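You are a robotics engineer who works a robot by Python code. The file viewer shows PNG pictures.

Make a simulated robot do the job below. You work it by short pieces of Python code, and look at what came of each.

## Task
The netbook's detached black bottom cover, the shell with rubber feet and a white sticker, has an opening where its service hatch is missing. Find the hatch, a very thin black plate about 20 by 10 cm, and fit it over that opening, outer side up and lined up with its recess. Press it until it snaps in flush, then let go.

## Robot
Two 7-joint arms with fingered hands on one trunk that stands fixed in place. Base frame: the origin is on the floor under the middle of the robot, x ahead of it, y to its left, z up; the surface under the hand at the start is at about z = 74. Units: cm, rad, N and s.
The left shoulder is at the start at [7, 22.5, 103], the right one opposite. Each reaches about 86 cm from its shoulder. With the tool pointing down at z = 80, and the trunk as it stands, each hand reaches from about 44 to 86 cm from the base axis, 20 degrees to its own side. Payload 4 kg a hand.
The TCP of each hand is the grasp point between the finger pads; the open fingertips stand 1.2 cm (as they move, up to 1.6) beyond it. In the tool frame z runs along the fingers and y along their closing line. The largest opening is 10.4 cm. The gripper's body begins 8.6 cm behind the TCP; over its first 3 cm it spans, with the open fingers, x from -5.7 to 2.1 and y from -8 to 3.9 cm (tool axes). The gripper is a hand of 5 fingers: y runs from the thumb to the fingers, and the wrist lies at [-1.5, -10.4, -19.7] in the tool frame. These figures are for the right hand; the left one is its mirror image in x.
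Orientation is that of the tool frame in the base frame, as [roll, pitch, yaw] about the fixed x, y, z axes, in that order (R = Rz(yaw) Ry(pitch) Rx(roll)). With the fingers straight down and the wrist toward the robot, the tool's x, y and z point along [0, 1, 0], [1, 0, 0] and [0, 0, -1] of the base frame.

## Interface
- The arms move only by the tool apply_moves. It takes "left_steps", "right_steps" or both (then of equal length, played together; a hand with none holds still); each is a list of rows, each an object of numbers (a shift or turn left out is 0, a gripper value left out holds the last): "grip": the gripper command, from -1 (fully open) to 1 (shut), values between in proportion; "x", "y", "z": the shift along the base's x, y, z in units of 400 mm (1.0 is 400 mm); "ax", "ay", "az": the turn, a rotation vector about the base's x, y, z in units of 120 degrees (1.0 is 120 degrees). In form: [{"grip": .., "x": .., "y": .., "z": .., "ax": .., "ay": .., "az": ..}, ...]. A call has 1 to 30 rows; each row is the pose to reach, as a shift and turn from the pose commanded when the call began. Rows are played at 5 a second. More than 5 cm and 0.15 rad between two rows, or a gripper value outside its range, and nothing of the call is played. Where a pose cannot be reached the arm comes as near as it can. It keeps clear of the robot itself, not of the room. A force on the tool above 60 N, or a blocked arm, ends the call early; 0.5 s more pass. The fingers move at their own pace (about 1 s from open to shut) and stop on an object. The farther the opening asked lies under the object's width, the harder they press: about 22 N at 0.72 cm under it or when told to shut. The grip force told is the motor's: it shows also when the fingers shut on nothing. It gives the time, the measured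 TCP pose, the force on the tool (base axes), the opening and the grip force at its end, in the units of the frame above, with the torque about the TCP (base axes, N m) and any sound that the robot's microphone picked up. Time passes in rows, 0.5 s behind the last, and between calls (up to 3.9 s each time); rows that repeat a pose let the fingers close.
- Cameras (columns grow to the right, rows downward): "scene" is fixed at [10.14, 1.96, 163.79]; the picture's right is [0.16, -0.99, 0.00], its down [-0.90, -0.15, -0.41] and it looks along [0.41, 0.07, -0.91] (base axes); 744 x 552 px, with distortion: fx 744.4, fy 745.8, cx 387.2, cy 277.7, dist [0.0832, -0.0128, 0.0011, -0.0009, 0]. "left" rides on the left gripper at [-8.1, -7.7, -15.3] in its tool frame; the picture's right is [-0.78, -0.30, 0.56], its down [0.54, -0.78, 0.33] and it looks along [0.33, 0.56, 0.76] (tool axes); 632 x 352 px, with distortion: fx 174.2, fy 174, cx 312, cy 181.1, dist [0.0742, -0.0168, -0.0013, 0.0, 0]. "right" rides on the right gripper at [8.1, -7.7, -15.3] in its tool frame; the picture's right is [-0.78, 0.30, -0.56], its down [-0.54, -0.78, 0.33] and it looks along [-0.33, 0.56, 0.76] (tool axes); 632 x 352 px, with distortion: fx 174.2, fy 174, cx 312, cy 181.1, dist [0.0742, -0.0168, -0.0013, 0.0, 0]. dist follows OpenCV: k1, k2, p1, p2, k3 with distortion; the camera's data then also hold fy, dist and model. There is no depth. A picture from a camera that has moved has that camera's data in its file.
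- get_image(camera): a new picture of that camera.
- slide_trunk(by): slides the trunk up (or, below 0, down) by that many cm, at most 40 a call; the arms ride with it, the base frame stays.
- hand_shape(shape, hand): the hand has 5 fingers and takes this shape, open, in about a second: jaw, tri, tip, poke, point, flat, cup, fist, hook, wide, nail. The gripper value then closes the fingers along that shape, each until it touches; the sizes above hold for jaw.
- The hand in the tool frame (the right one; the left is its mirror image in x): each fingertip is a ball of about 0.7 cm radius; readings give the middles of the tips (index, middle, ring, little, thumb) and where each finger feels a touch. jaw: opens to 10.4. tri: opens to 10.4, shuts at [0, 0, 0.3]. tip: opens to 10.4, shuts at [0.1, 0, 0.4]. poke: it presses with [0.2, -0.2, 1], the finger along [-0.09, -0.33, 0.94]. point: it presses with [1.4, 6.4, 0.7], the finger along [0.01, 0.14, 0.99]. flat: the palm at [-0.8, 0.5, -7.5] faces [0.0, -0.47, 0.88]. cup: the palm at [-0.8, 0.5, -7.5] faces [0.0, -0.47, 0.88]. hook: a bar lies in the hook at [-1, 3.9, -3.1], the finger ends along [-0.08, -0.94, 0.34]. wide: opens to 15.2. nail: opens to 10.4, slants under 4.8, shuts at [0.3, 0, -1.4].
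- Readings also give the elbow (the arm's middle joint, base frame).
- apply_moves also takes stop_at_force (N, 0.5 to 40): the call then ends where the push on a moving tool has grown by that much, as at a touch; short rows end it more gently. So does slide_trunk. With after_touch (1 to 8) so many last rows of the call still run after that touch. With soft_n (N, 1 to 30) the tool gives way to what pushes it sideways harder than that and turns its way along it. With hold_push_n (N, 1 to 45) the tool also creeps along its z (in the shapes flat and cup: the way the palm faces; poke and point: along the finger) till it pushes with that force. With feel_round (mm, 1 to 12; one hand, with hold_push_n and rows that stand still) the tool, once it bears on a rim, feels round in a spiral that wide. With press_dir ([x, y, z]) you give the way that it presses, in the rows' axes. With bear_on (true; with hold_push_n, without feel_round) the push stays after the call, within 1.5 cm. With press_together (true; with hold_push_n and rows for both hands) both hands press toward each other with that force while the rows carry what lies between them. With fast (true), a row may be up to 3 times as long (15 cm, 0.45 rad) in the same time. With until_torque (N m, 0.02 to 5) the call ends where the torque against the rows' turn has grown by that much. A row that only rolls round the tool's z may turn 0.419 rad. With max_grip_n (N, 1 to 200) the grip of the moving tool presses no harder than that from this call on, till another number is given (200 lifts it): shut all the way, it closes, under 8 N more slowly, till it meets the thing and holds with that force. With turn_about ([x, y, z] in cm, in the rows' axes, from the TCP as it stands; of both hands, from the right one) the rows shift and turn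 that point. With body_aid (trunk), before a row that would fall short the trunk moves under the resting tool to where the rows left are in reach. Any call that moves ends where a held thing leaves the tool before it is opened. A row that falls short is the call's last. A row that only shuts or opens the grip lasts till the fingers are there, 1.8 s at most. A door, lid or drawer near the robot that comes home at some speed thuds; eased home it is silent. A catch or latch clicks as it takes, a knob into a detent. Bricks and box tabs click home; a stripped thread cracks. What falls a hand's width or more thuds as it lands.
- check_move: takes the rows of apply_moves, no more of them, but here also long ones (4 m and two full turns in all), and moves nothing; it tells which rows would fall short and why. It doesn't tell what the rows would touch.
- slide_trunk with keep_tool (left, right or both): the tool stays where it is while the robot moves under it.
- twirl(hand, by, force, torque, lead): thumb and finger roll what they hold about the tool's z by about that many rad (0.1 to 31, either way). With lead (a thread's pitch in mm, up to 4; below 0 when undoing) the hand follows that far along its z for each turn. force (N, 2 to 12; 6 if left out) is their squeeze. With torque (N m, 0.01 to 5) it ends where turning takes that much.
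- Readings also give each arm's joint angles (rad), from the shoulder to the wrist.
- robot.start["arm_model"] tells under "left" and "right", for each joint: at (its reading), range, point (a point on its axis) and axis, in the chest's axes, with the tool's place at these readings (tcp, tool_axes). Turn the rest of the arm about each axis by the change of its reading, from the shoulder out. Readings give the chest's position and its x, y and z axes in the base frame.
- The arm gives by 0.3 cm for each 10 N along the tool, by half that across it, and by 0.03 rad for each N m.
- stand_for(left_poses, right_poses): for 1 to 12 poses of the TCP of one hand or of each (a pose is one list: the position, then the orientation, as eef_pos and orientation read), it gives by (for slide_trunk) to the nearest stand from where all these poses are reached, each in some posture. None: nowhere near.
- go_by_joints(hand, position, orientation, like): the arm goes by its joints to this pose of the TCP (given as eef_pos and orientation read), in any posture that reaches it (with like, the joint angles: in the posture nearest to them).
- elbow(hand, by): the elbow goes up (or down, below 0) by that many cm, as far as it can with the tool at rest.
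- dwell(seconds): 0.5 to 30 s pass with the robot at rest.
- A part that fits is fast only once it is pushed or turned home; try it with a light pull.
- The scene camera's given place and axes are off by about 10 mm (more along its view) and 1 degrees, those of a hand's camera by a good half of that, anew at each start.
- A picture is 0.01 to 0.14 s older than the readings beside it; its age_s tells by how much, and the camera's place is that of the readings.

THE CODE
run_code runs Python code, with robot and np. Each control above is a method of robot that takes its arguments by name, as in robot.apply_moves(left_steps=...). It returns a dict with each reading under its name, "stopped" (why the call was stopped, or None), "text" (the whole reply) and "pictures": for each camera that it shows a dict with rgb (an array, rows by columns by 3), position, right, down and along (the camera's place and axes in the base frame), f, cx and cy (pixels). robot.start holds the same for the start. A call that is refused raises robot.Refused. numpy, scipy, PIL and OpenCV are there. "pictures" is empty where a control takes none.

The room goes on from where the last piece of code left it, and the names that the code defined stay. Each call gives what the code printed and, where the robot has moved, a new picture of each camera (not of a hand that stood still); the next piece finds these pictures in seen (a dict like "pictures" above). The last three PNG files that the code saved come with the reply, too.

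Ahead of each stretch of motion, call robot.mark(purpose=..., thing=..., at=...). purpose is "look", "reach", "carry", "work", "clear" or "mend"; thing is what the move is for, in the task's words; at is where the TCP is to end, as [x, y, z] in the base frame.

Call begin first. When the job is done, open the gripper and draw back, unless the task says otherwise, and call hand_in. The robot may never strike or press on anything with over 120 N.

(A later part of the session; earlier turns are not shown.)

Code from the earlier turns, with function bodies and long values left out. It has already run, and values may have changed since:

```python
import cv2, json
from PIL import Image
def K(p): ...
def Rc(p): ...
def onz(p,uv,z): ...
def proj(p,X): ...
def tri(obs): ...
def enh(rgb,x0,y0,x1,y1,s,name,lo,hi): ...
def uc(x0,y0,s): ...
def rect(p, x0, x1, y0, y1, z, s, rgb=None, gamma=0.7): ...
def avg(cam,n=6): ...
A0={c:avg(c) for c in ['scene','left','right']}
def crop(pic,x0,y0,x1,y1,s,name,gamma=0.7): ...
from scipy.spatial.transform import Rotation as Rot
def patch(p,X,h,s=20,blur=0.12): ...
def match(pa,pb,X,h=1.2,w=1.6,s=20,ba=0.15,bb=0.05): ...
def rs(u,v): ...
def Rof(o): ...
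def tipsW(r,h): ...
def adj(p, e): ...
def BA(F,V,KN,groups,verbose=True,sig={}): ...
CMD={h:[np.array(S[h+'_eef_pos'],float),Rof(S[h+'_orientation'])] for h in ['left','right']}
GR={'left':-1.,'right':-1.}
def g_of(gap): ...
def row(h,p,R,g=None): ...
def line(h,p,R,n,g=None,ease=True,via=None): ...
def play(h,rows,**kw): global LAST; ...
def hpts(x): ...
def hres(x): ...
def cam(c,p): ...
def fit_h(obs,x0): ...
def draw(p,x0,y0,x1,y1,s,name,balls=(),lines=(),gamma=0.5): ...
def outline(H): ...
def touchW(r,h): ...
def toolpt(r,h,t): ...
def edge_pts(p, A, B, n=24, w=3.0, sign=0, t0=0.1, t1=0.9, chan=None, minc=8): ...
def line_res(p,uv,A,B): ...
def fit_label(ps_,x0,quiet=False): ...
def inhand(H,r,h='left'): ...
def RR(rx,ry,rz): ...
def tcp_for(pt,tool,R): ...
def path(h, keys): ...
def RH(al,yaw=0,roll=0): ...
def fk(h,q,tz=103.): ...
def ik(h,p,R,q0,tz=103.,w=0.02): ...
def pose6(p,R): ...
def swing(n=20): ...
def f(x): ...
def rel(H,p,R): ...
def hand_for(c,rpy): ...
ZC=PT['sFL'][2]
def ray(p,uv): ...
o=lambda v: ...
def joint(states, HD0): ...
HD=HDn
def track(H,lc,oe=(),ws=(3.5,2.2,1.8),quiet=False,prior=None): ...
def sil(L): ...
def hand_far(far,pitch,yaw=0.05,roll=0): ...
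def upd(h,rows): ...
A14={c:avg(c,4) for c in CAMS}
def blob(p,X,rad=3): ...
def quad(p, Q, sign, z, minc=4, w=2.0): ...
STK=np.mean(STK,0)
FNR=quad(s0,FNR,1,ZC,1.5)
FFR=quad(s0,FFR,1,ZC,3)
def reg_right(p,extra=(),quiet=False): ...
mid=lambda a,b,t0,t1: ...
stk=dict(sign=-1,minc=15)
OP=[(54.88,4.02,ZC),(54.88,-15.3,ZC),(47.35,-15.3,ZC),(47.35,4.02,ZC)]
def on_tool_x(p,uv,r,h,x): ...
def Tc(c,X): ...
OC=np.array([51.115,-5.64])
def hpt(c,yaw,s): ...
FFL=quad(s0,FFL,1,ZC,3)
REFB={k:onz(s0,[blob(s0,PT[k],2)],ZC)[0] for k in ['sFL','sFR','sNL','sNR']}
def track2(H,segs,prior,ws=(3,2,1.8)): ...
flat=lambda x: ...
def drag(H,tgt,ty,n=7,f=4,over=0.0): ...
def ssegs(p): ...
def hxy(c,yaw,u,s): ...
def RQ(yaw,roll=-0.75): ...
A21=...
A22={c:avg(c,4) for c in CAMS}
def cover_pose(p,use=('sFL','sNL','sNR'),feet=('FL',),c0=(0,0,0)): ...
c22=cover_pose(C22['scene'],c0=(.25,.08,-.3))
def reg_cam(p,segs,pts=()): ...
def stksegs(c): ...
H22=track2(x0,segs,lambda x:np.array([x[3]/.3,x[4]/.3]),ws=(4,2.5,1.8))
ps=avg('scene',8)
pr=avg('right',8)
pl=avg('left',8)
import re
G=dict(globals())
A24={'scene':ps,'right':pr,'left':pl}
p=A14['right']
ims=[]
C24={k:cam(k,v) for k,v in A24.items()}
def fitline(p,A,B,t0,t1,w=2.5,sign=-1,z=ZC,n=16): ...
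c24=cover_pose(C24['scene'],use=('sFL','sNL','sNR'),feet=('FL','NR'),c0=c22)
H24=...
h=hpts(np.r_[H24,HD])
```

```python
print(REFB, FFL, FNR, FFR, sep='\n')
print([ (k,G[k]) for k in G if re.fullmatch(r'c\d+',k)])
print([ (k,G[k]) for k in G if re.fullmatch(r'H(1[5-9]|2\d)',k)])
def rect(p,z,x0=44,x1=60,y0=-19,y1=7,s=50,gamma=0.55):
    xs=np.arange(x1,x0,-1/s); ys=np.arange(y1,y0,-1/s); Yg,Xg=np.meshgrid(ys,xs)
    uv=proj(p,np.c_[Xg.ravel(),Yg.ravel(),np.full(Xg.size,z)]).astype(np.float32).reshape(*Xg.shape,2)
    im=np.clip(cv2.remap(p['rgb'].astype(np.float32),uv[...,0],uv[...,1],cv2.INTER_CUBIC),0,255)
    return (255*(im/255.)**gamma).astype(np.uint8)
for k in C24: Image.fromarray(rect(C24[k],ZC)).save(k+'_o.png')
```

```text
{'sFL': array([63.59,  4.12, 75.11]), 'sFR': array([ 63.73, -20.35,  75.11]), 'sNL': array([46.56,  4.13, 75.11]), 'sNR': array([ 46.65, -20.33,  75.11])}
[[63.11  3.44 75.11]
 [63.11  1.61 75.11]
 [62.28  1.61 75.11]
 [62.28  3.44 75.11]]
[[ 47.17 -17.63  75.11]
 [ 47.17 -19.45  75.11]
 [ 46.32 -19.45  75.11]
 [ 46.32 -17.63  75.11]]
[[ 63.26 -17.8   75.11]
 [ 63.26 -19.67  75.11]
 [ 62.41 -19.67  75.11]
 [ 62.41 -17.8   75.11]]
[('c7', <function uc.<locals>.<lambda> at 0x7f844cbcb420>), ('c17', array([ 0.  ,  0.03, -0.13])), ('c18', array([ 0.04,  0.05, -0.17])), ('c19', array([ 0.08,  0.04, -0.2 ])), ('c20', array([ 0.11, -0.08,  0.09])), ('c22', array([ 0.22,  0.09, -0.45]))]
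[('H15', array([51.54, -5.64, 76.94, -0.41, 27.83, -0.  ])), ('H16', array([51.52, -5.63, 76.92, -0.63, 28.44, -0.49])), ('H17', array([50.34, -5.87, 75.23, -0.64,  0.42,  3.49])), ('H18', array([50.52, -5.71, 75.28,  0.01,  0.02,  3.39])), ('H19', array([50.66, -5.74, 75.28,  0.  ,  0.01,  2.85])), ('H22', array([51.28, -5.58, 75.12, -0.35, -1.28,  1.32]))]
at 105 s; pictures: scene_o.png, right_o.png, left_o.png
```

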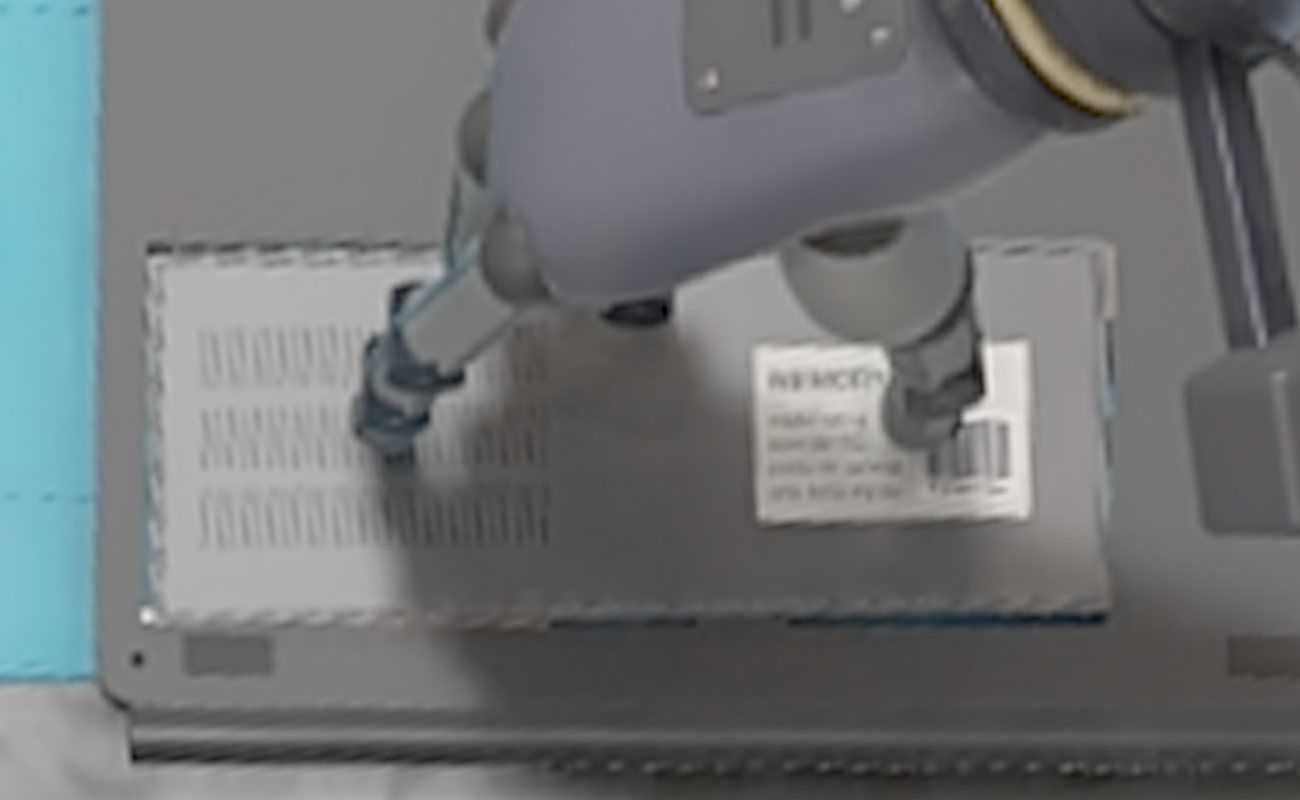

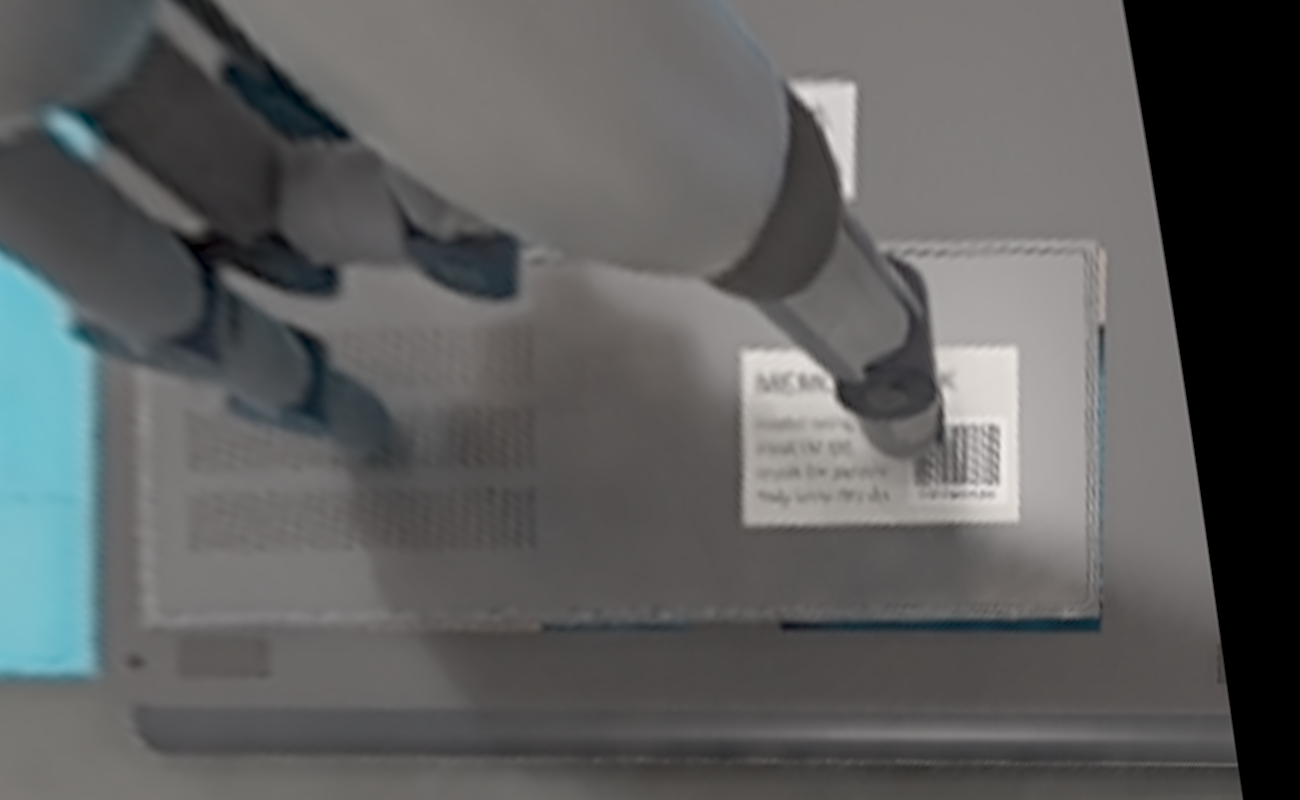

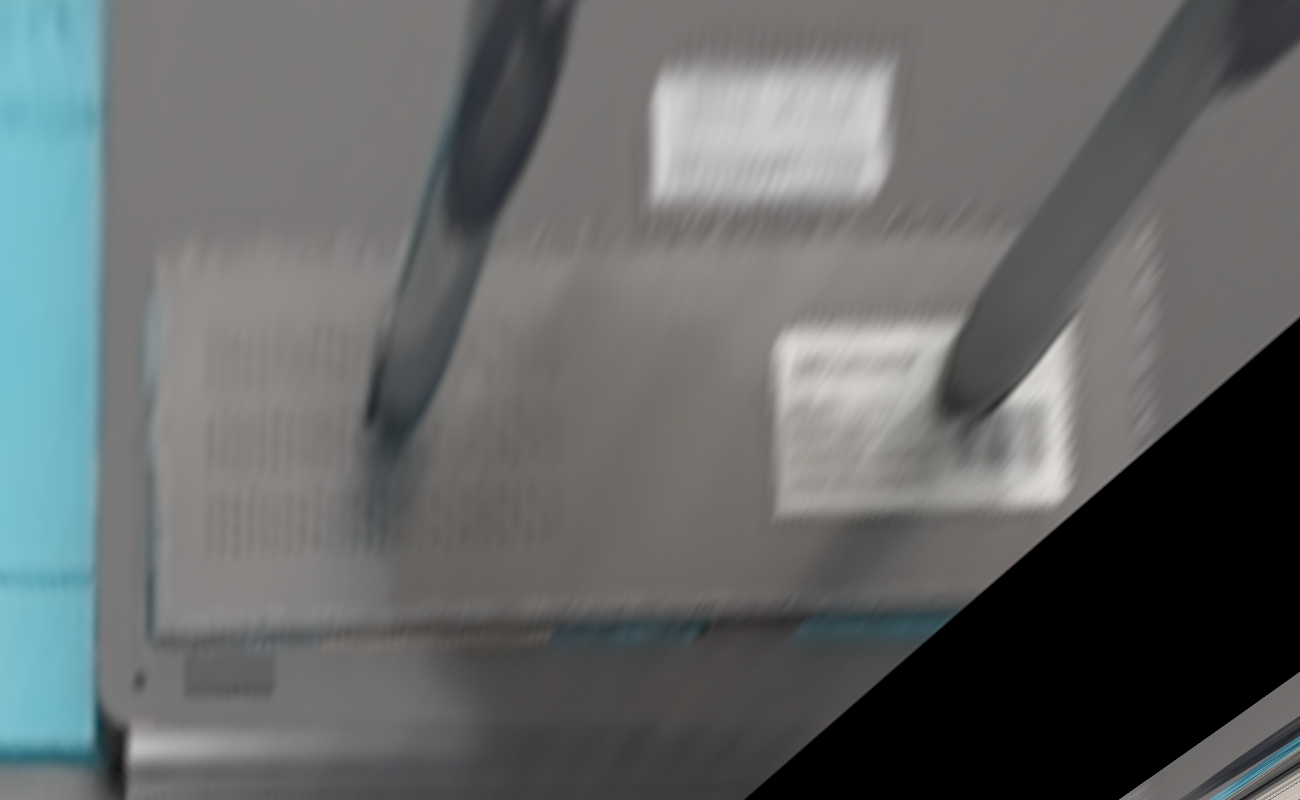

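```python
robot.mark(purpose='work',thing='service hatch',at=[51.4,-5.55,75.9])
rows=[dict(x=0.,y=0.,z=0.,grip=-1.) for i in range(6)]
r=play('right',rows,hold_push_n=24,press_dir=[0,0,-1])
print(r['stopped']); print(np.round(tipsW(r,'right'),2)); print(np.round(touchW(r,'right'),2))
R25=r
A25={k:avg(k,8) for k in ['scene','right','left']}
C25={k:cam(k,v) for k,v in A25.items()}
for k in C25: Image.fromarray(rect(C25[k],ZC)).save(k+'_o.png')
```

```text
time: 106.8
right_eef_pos: [51.48, -5.51, 76.12]
right_orientation: [-3.142, 0.008, 3.136]
right_ft_force: [-1.2, 1.8, 13.6]
right_mean force: [-0.09, -1.06, 21.95]
right_moment: [-0.04, -0.01, 0.03]
right_finger_gap: 8.75
right_finger_force: 0.0
right_shape: tip
right_fingertips: [[0.1, 5.13, 0.51], [-0.9, -0.44, -4.76], [-2.52, -0.65, -5.63], [-3.57, -0.73, -6.21], [0.1, -5.71, 0.05]]
right_touch: [[0.36, 5.45, 1.05], -, -, -, [0.44, -6.35, 0.8]]
right_joint angles: [0.942, 0.494, -0.871, 1.63, 1.426, -1.414, -0.688]
right_elbow: [32.17, -36.71, 86.05]
right joints allow a turn about the tool's z of: [1.92, -2.443]
None
[[ 51.41  -0.38  75.61]
 [ 52.34  -5.96  80.89]
 [ 53.95  -6.18  81.77]
 [ 55.    -6.26  82.36]
 [ 51.35 -11.22  76.07]]
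[[ 51.16  -0.06  75.07]
 [ 51.01 -11.86  75.31]]
at 109 s; pictures: scene, scene_o.png, right_o.png, left_o.png
```

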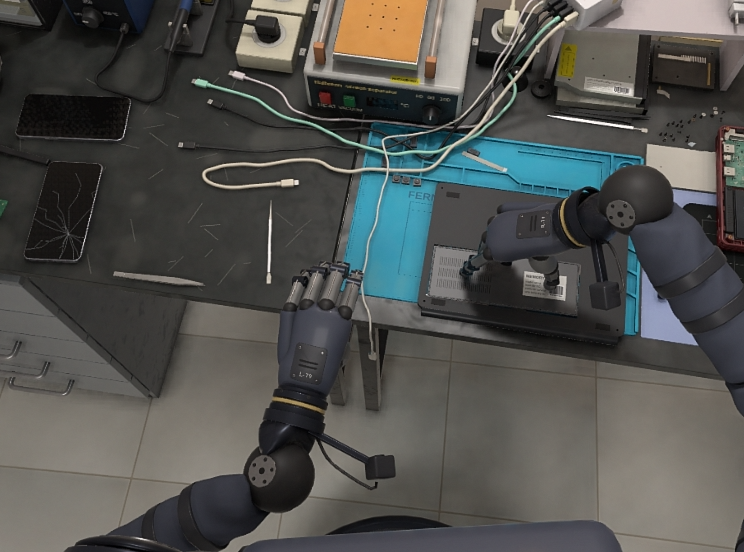

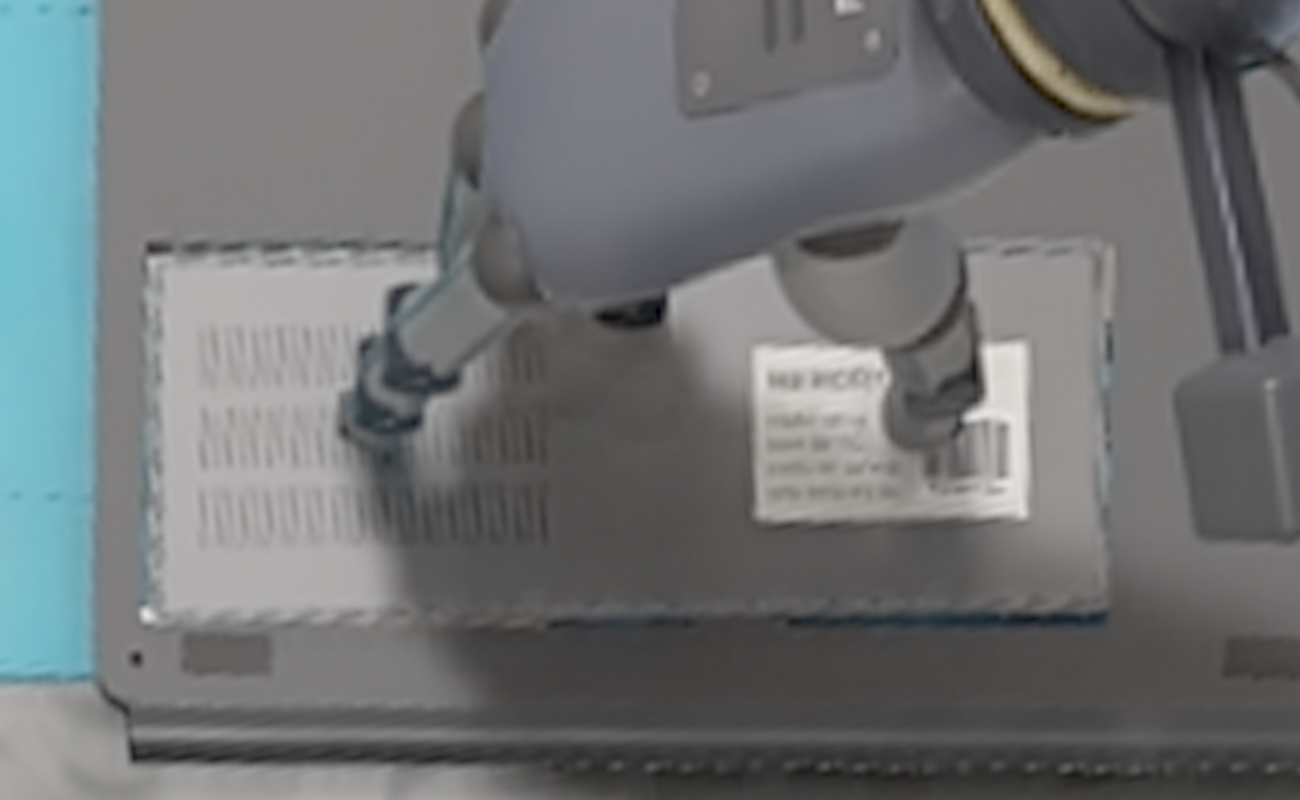

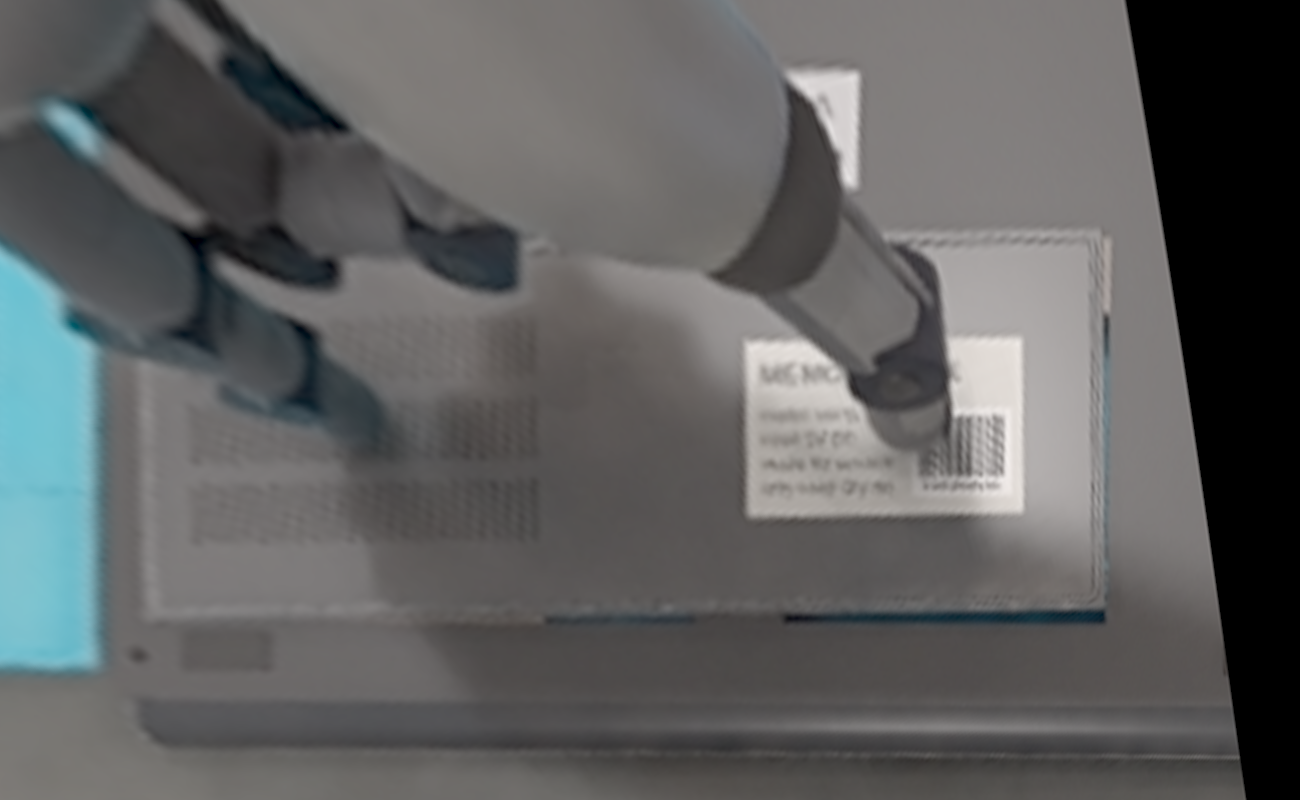

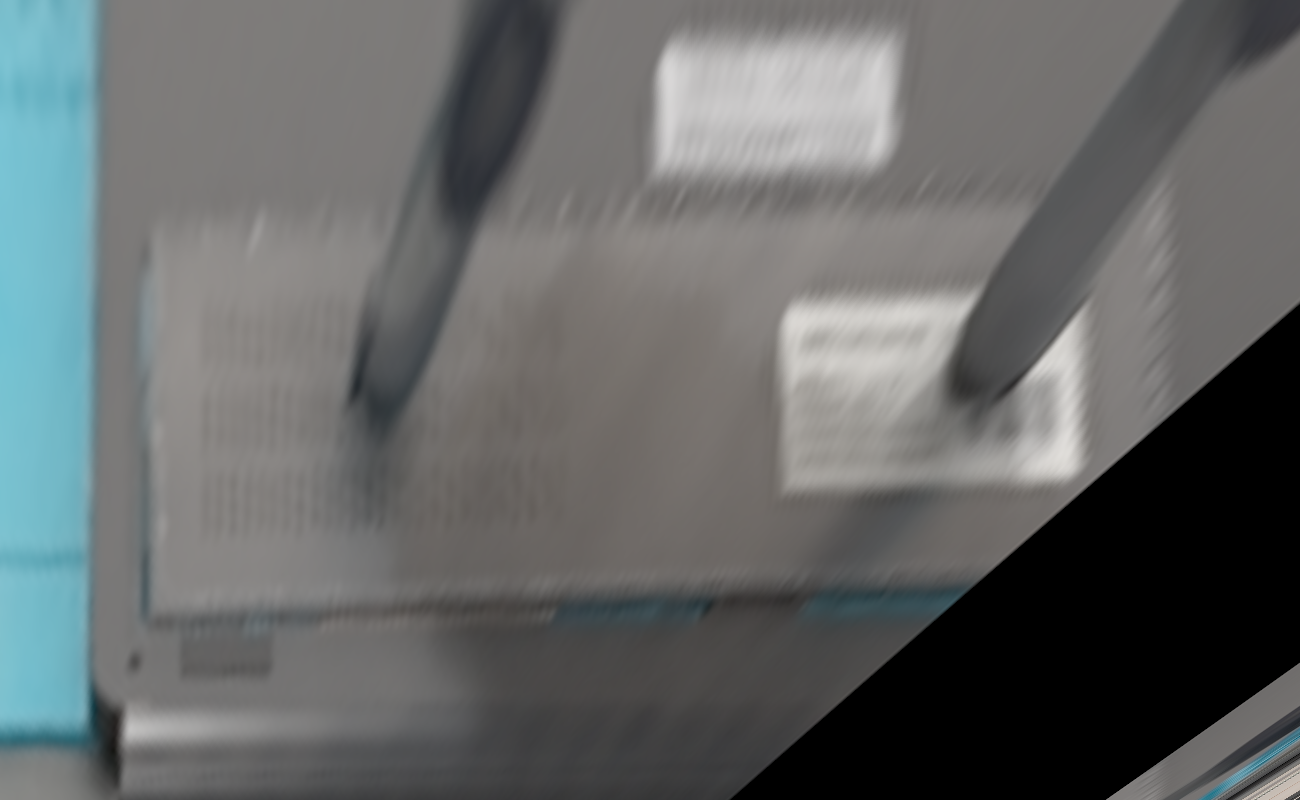

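```python
robot.mark(purpose='work',thing='service hatch',at=[51.1,-5.5,76.1])
rows=[]
for s in [0,0.15,0.45,0.8,1.0]:
    rows.append(dict(x=-0.4*s/40,y=0.,z=0.,az=-2.5*s/120,grip=-1.))
r=play('right',rows,hold_push_n=5,press_dir=[0,0,-1])
print(r['stopped']); print(np.round(tipsW(r,'right'),2)); print(np.round(touchW(r,'right'),2))
R26=r
A26={k:avg(k,4) for k in ['scene','right']}
C26={k:cam(k,v) for k,v in A26.items()}
def relpose(p,c0,H0):
    c=cover_pose(p,use=('sFL','sNL','sNR'),feet=('FL','NR'),c0=c0)
    H=track2(H0,[(p,'lFL','lFR',.08,.35,-1),(p,'lFL','lFR',.86,.95,-1),(p,'lNR','lNL',.05,.95,-1),(p,'lNL','lFL',.1,.9,-1),(p,'lFR','lNR',.1,.9,-1)],lambda x:np.r_[(x[2]-75.25)/.01,x[3:5]/.01])
    h=hpts(np.r_[H,HD]); lc=np.mean([h[a] for a in ['lFL','lFR','lNR','lNL']],0)
    Rz=Rot.from_euler('z',-c[2],degrees=True).as_matrix(); o=np.r_[OC,0]+[c[0],c[1],0]
    print('hatch in cover',(Rz@(H[:3]-o))[:2].round(3),'label',(Rz@(lc-o))[:2].round(3),'yaw',round(H[5]-c[2],2)); return c,H
for Cx in [C24,C25,C26]: c26,H26=relpose(Cx['scene'],c24,H24)
for k in C26: Image.fromarray(rect(C26[k],ZC)).save(k+'_o.png')
```

```text
time: 110.5
right_eef_pos: [50.97, -5.59, 76.22]
right_orientation: [-3.139, 0.005, 3.086]
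right_ft_force: [0.3, -1.5, 7.2]
right_moment: [0.41, 0.01, 0.0]
right_finger_gap: 9.03
right_finger_force: 0.2
right_shape: tip
right_fingertips: [[0.1, 4.92, 0.36], [-0.9, -0.44, -4.76], [-2.52, -0.65, -5.63], [-3.57, -0.73, -6.21], [0.06, -5.96, 0.23]]
right_touch: [[0.4, 5.48, 1.01], -, -, -, [-0.04, -5.97, 0.9]]
right_joint angles: [0.93, 0.513, -0.867, 1.679, 1.398, -1.4, -0.616]
right_elbow: [31.51, -37.5, 86.12]
right joints allow a turn about the tool's z of: [1.92, -2.618]
None
[[ 51.15  -0.67  75.85]
 [ 51.82  -6.07  80.99]
 [ 53.42  -6.36  81.86]
 [ 54.46  -6.5   82.45]
 [ 50.58 -11.54  76.01]]
[[ 50.88  -0.1   75.19]
 [ 50.68 -11.56  75.34]]
cover shift [ 0.21  0.09 -0.42] {'sFL': [0.267, -0.012], 'sNL': [0.268, 0.122], 'sNR': [0.094, 0.127], 'FL': [0.289, 0.004], 'NR': [0.126, 0.121]}
pose [51.3  -5.59 75.25 -0.    0.    1.03] [('lFL', 14, 0.02), ('lFL', 14, 0.01), ('lNR', 14, 0.04), ('lNL', 14, -0.03), ('lFR', 14, -0.04)]
hatch in cover [-0.02 -0.04] label [ 0.02 -5.26] yaw 1.45
cover shift [ 0.21  0.12 -0.48] {'sFL': [0.285, 0.012], 'sNL': [0.284, 0.15], 'sNR': [0.077, 0.168], 'FL': [0.295, 0.019], 'NR': [0.117, 0.16]}
pose [51.31 -5.57 75.25 -0.    0.    0.95] [('lFL', 14, 0.03), ('lFL', 14, 0.01), ('lNR', 14, 0.05), ('lNL', 14, -0.01), ('lFR', 14, -0.0)]
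hatch in cover [-0.02 -0.05] label [ 0.02 -5.27] yaw 1.43
cover shift [ 0.21  0.12 -0.5 ] {'sFL': [0.284, 0.011], 'sNL': [0.296, 0.148], 'sNR': [0.078, 0.161], 'FL': [0.306, 0.007], 'NR': [0.11, 0.152]}
pose [51.31 -5.58 75.25 -0.    0.    0.96] [('lFL', 8, 0.41), ('lFL', 14, 0.01), ('lNR', 14, 0.08), ('lNL', 14, -0.02), ('lFR', 14, -0.02)]
hatch in cover [-0.02 -0.05] label [ 0.02 -5.27] yaw 1.46
at 111 s; pictures: scene, right, scene_o.png, right_o.png
```

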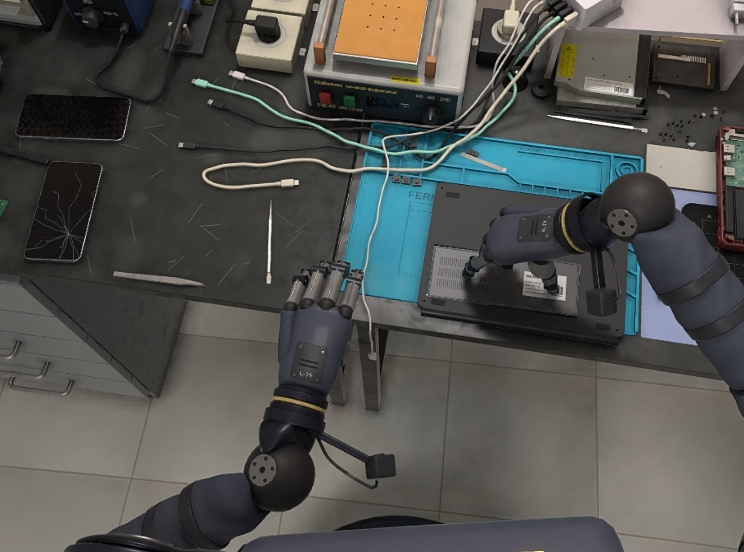

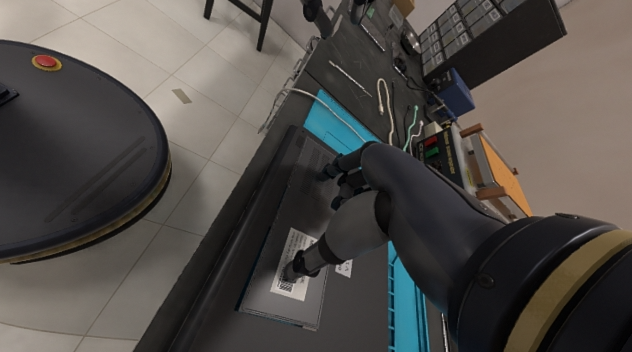

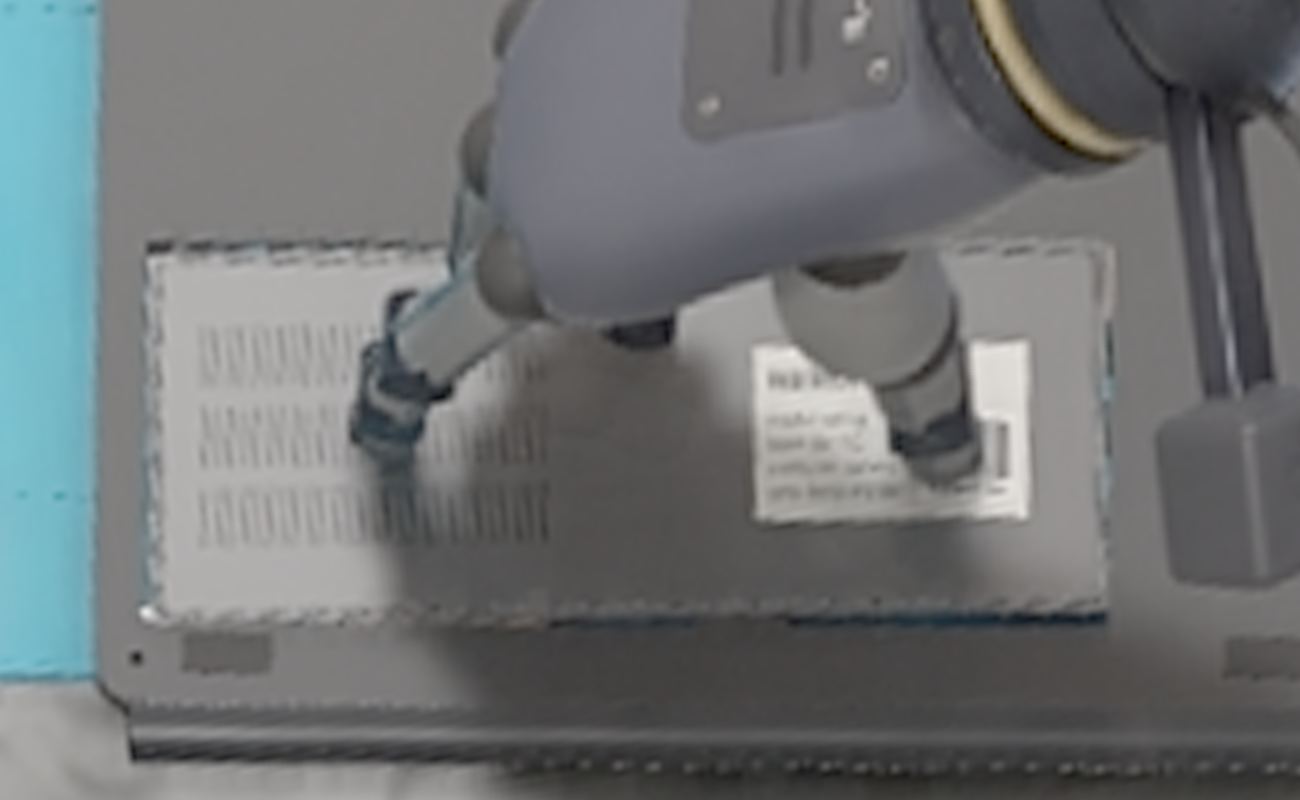

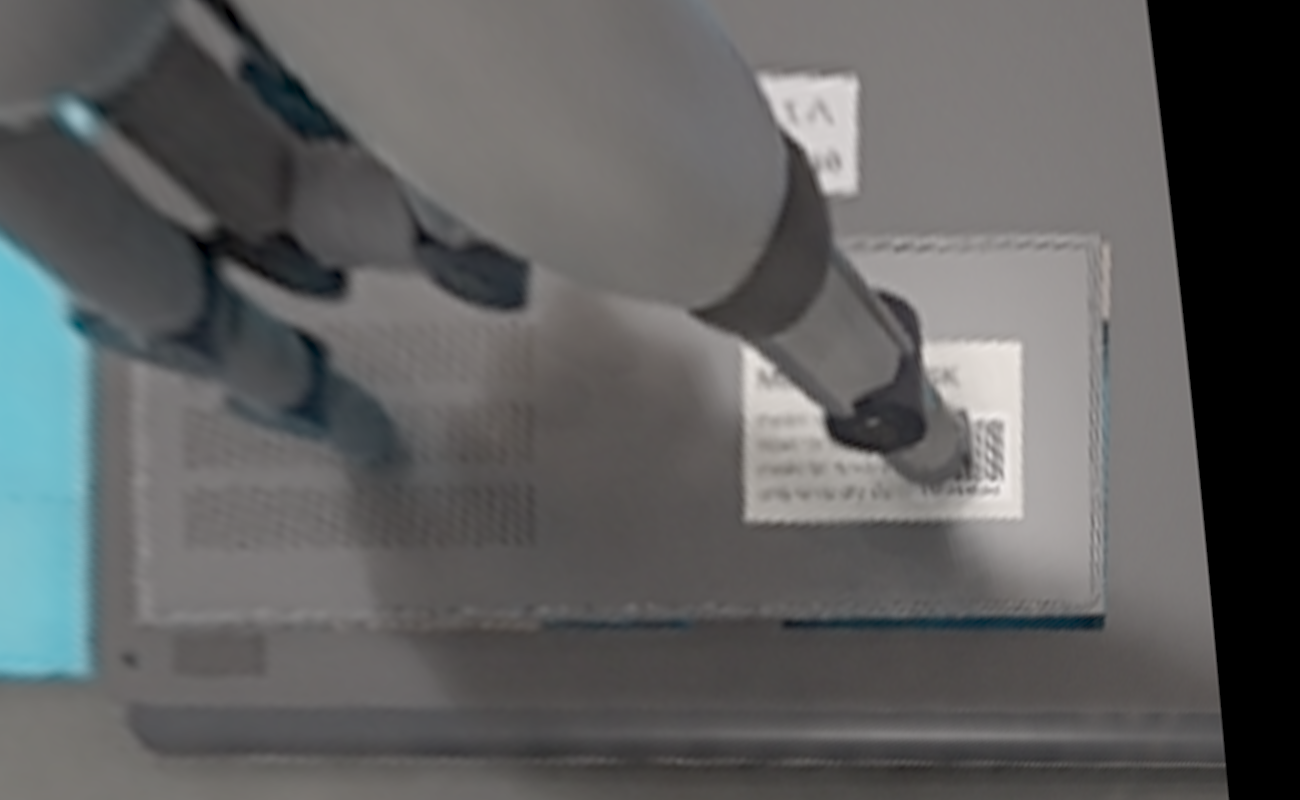

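```python
p0=CMD['right'][0].copy(); R=CMD['right'][1]
pR=np.array([52.,-21.,90.]); pL=np.array([42.5,18.,87.])
rr=line('right',pR,R,12,g=-1.,via=[p0+[0,0,7],pR+[0,8,-2]])
ll=line('left',pL,CMD['left'][1],12,g=-1.)
print(robot.check_move(left_steps=ll,right_steps=rr)['text'])
robot.mark(purpose='clear',thing='service hatch',at=[float(v) for v in pR])
r=robot.apply_moves(left_steps=ll,right_steps=rr)
print(r['text']); print('stopped',r['stopped'])
R27=r
if not r['stopped']:
    upd('left',ll); upd('right',rr)
```

```text
left hand would fall short: row 3, 4, 5, 6, 7, 8, 9, 10, 11, 12 (row 3: joint 4 at its end (1 is at the shoulder); short by 0.3 cm and 0.0 rad; the last pose is in reach with the trunk moved by 5.0 cm; with body_aid the robot looks for a place from which the rows are in reach)
left fingertips at the last pose, as now bent (base frame): [[43.6, 17.3, 88.2], [43.8, 19.0, 88.2], [43.6, 20.6, 88.5], [42.7, 22.2, 89.3], [41.8, 18.1, 85.1]]
right fingertips at the last pose, as now bent (base frame): [[52.1, -16.1, 89.1], [52.8, -21.5, 94.3], [54.4, -21.9, 95.2], [55.5, -22.0, 95.8], [51.7, -27.0, 89.5]]
time: 116.3
left_eef_pos: [43.4, 13.55, 83.64]
left_orientation: [2.1, -0.023, 1.485]
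left_ft_force: [0.4, 0.0, -0.4]
left_moment: [-0.05, 0.0, 0.02]
left_finger_gap: 4.09
left_finger_force: 0.1
left_shape: jaw
left_fingertips: [[-0.63, 2.81, 0.4], [1.13, 2.85, 0.43], [2.8, 2.87, 0.07], [4.14, 3.09, -1.22], [-0.02, -2.87, 0.26]]
left_joint angles: [-0.159, 0.641, -0.681, 2.51, -1.042, -0.897, 1.187]
left_elbow: [4.24, 41.31, 75.64]
left hand out of reach, approached as far as the arm can: row 3 (row 3: joint 4 at its end (1 is at the shoulder); short by 0.4 cm and 0.0 rad)
right_eef_pos: [50.88, -6.21, 78.83]
right_orientation: [-3.13, -0.002, 3.088]
right_ft_force: [0.1, 0.0, 1.5]
right_moment: [0.02, 0.03, 0.0]
right_finger_gap: 10.18
right_finger_force: 0.0
right_shape: tip
right_fingertips: [[0.06, 5.72, 0.33], [-0.9, -0.44, -4.76], [-2.52, -0.65, -5.63], [-3.57, -0.73, -6.21], [0.03, -6.02, 0.24]]
right_joint angles: [0.976, 0.517, -0.848, 1.693, 1.431, -1.454, -0.581]
right_elbow: [31.94, -37.49, 87.14]
left joints allow a turn about the tool's z of: [0.0, -0.698]
right joints allow a turn about the tool's z of: [3.665, -2.618]
trunk travel left (down, up): [-52.2, 41.8]
chest position: [0.08, 0.07, 102.7]
chest axes: [[1.0, 0.0, -0.0002], [0.0, 1.0, 0.0], [0.0002, 0.0, 1.0]]
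stopped None
at 116 s; pictures: scene, right, left
```

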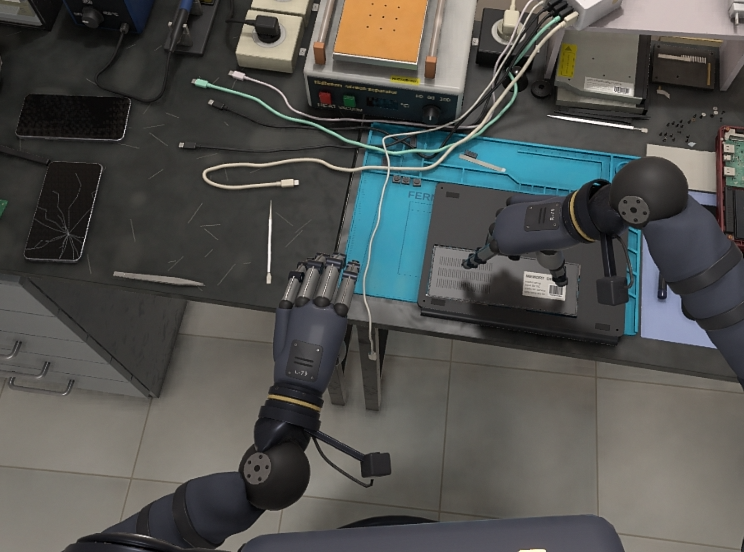

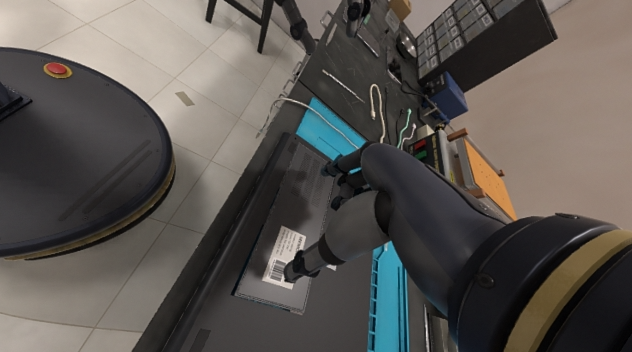

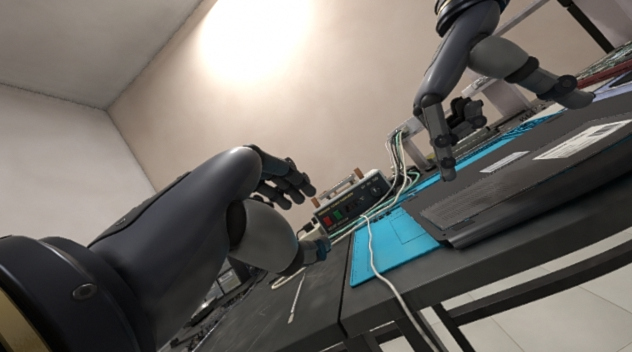

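```python
for h_ in ['left','right']: CMD[h_]=[np.array(R27[h_+'_eef_pos'],float),Rof(R27[h_+'_orientation'])]
GR['left']=ll[2]['grip']; GR['right']=-1.
p0=CMD['right'][0].copy(); R=CMD['right'][1]
rr=line('right',pR,R,10,g=-1.,via=[p0+[0,-1,4.5],pR+[0,7,-2]])
ll=line('left',CMD['left'][0]+[0.8,0,0],CMD['left'][1],10,g=-1.)
ck=robot.check_move(left_steps=ll,right_steps=rr)['text']; print(ck)
if 'fall short' not in ck:
    robot.mark(purpose='clear',thing='service hatch',at=[float(v) for v in pR])
    r=robot.apply_moves(left_steps=ll,right_steps=rr); print(r['text']); R28=r
    A28={k:avg(k,8) for k in ['scene','right','left']}
    C28={k:cam(k,v) for k,v in A28.items()}
    c28,H28=relpose(C28['scene'],c26,H26)
    crop(A28['scene'],400,170,640,360,5,'a.png',0.6)
    Image.fromarray(np.hstack([np.clip(A0['scene']['rgb'],0,255).astype(np.uint8)[:380],np.clip(A28['scene']['rgb'],0,255).astype(np.uint8)[:380]])).save('b.png')
    d=np.abs(A0['scene']['rgb'].astype(float)-A28['scene']['rgb']).mean(2)
    Image.fromarray(cv2.resize(np.clip(d*4,0,255).astype(np.uint8),None,fx=1.8,fy=1.8)).save('c.png')
```

```text
every row is in reach
left fingertips at the last pose, as now bent (base frame): [[45.9, 12.8, 85.8], [46.1, 14.4, 85.9], [46.0, 16.2, 86.1], [45.0, 17.6, 87.0], [43.0, 13.7, 80.9]]
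right fingertips at the last pose, as now bent (base frame): [[52.4, -15.3, 89.5], [53.0, -21.3, 94.6], [54.6, -21.7, 95.5], [55.7, -21.8, 96.1], [51.8, -26.9, 89.8]]
time: 118.8
left_eef_pos: [44.21, 13.58, 83.56]
left_orientation: [2.1, -0.023, 1.485]
left_ft_force: [-1.3, -0.3, -0.3]
left_moment: [-0.01, 0.03, 0.0]
left_finger_gap: 10.36
left_finger_force: 0.1
left_shape: jaw
left_fingertips: [[-0.57, 5.74, 0.27], [1.2, 5.98, 0.39], [2.83, 6.02, 0.01], [4.35, 5.64, -1.86], [-0.01, -5.83, 0.14]]
left_joint angles: [-0.138, 0.635, -0.674, 2.492, -1.021, -0.89, 1.183]
left_elbow: [4.99, 40.95, 75.49]
right_eef_pos: [52.2, -21.09, 89.83]
right_orientation: [-3.13, -0.002, 3.088]
right_ft_force: [-0.1, -0.4, 0.2]
right_moment: [0.02, -0.02, -0.01]
right_finger_gap: 10.15
right_finger_force: 0.1
right_shape: tip
right_fingertips: [[0.06, 5.72, 0.33], [-0.9, -0.44, -4.76], [-2.52, -0.65, -5.63], [-3.57, -0.73, -6.21], [0.03, -6.02, 0.24]]
right_joint angles: [1.121, 0.75, -0.642, 1.597, 1.703, -1.723, -0.749]
right_elbow: [30.35, -43.98, 93.5]
left joints allow a turn about the tool's z of: [0.175, -1.047]
right joints allow a turn about the tool's z of: [3.84, -2.094]
trunk travel left (down, up): [-52.2, 41.8]
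chest position: [0.07, 0.07, 102.7]
chest axes: [[1.0, 0.0, -0.0001], [0.0, 1.0, 0.0], [0.0001, 0.0, 1.0]]
cover shift [ 0.21  0.14 -0.49] {'sFL': [0.282, 0.022], 'sNL': [0.292, 0.157], 'sNR': [0.084, 0.176], 'FL': [0.29, 0.038], 'NR': [0.108, 0.191]}
pose [51.31 -5.55 75.25  0.    0.    0.93] [('lFL', 14, 0.07), ('lFL', 14, 0.02), ('lNR', 14, 0.09), ('lNL', 14, 0.01), ('lFR', 14, 0.04)]
hatch in cover [-0.02 -0.04] label [ 0.02 -5.27] yaw 1.41
at 119 s; pictures: scene, right, left, a.png, b.png, c.png
```

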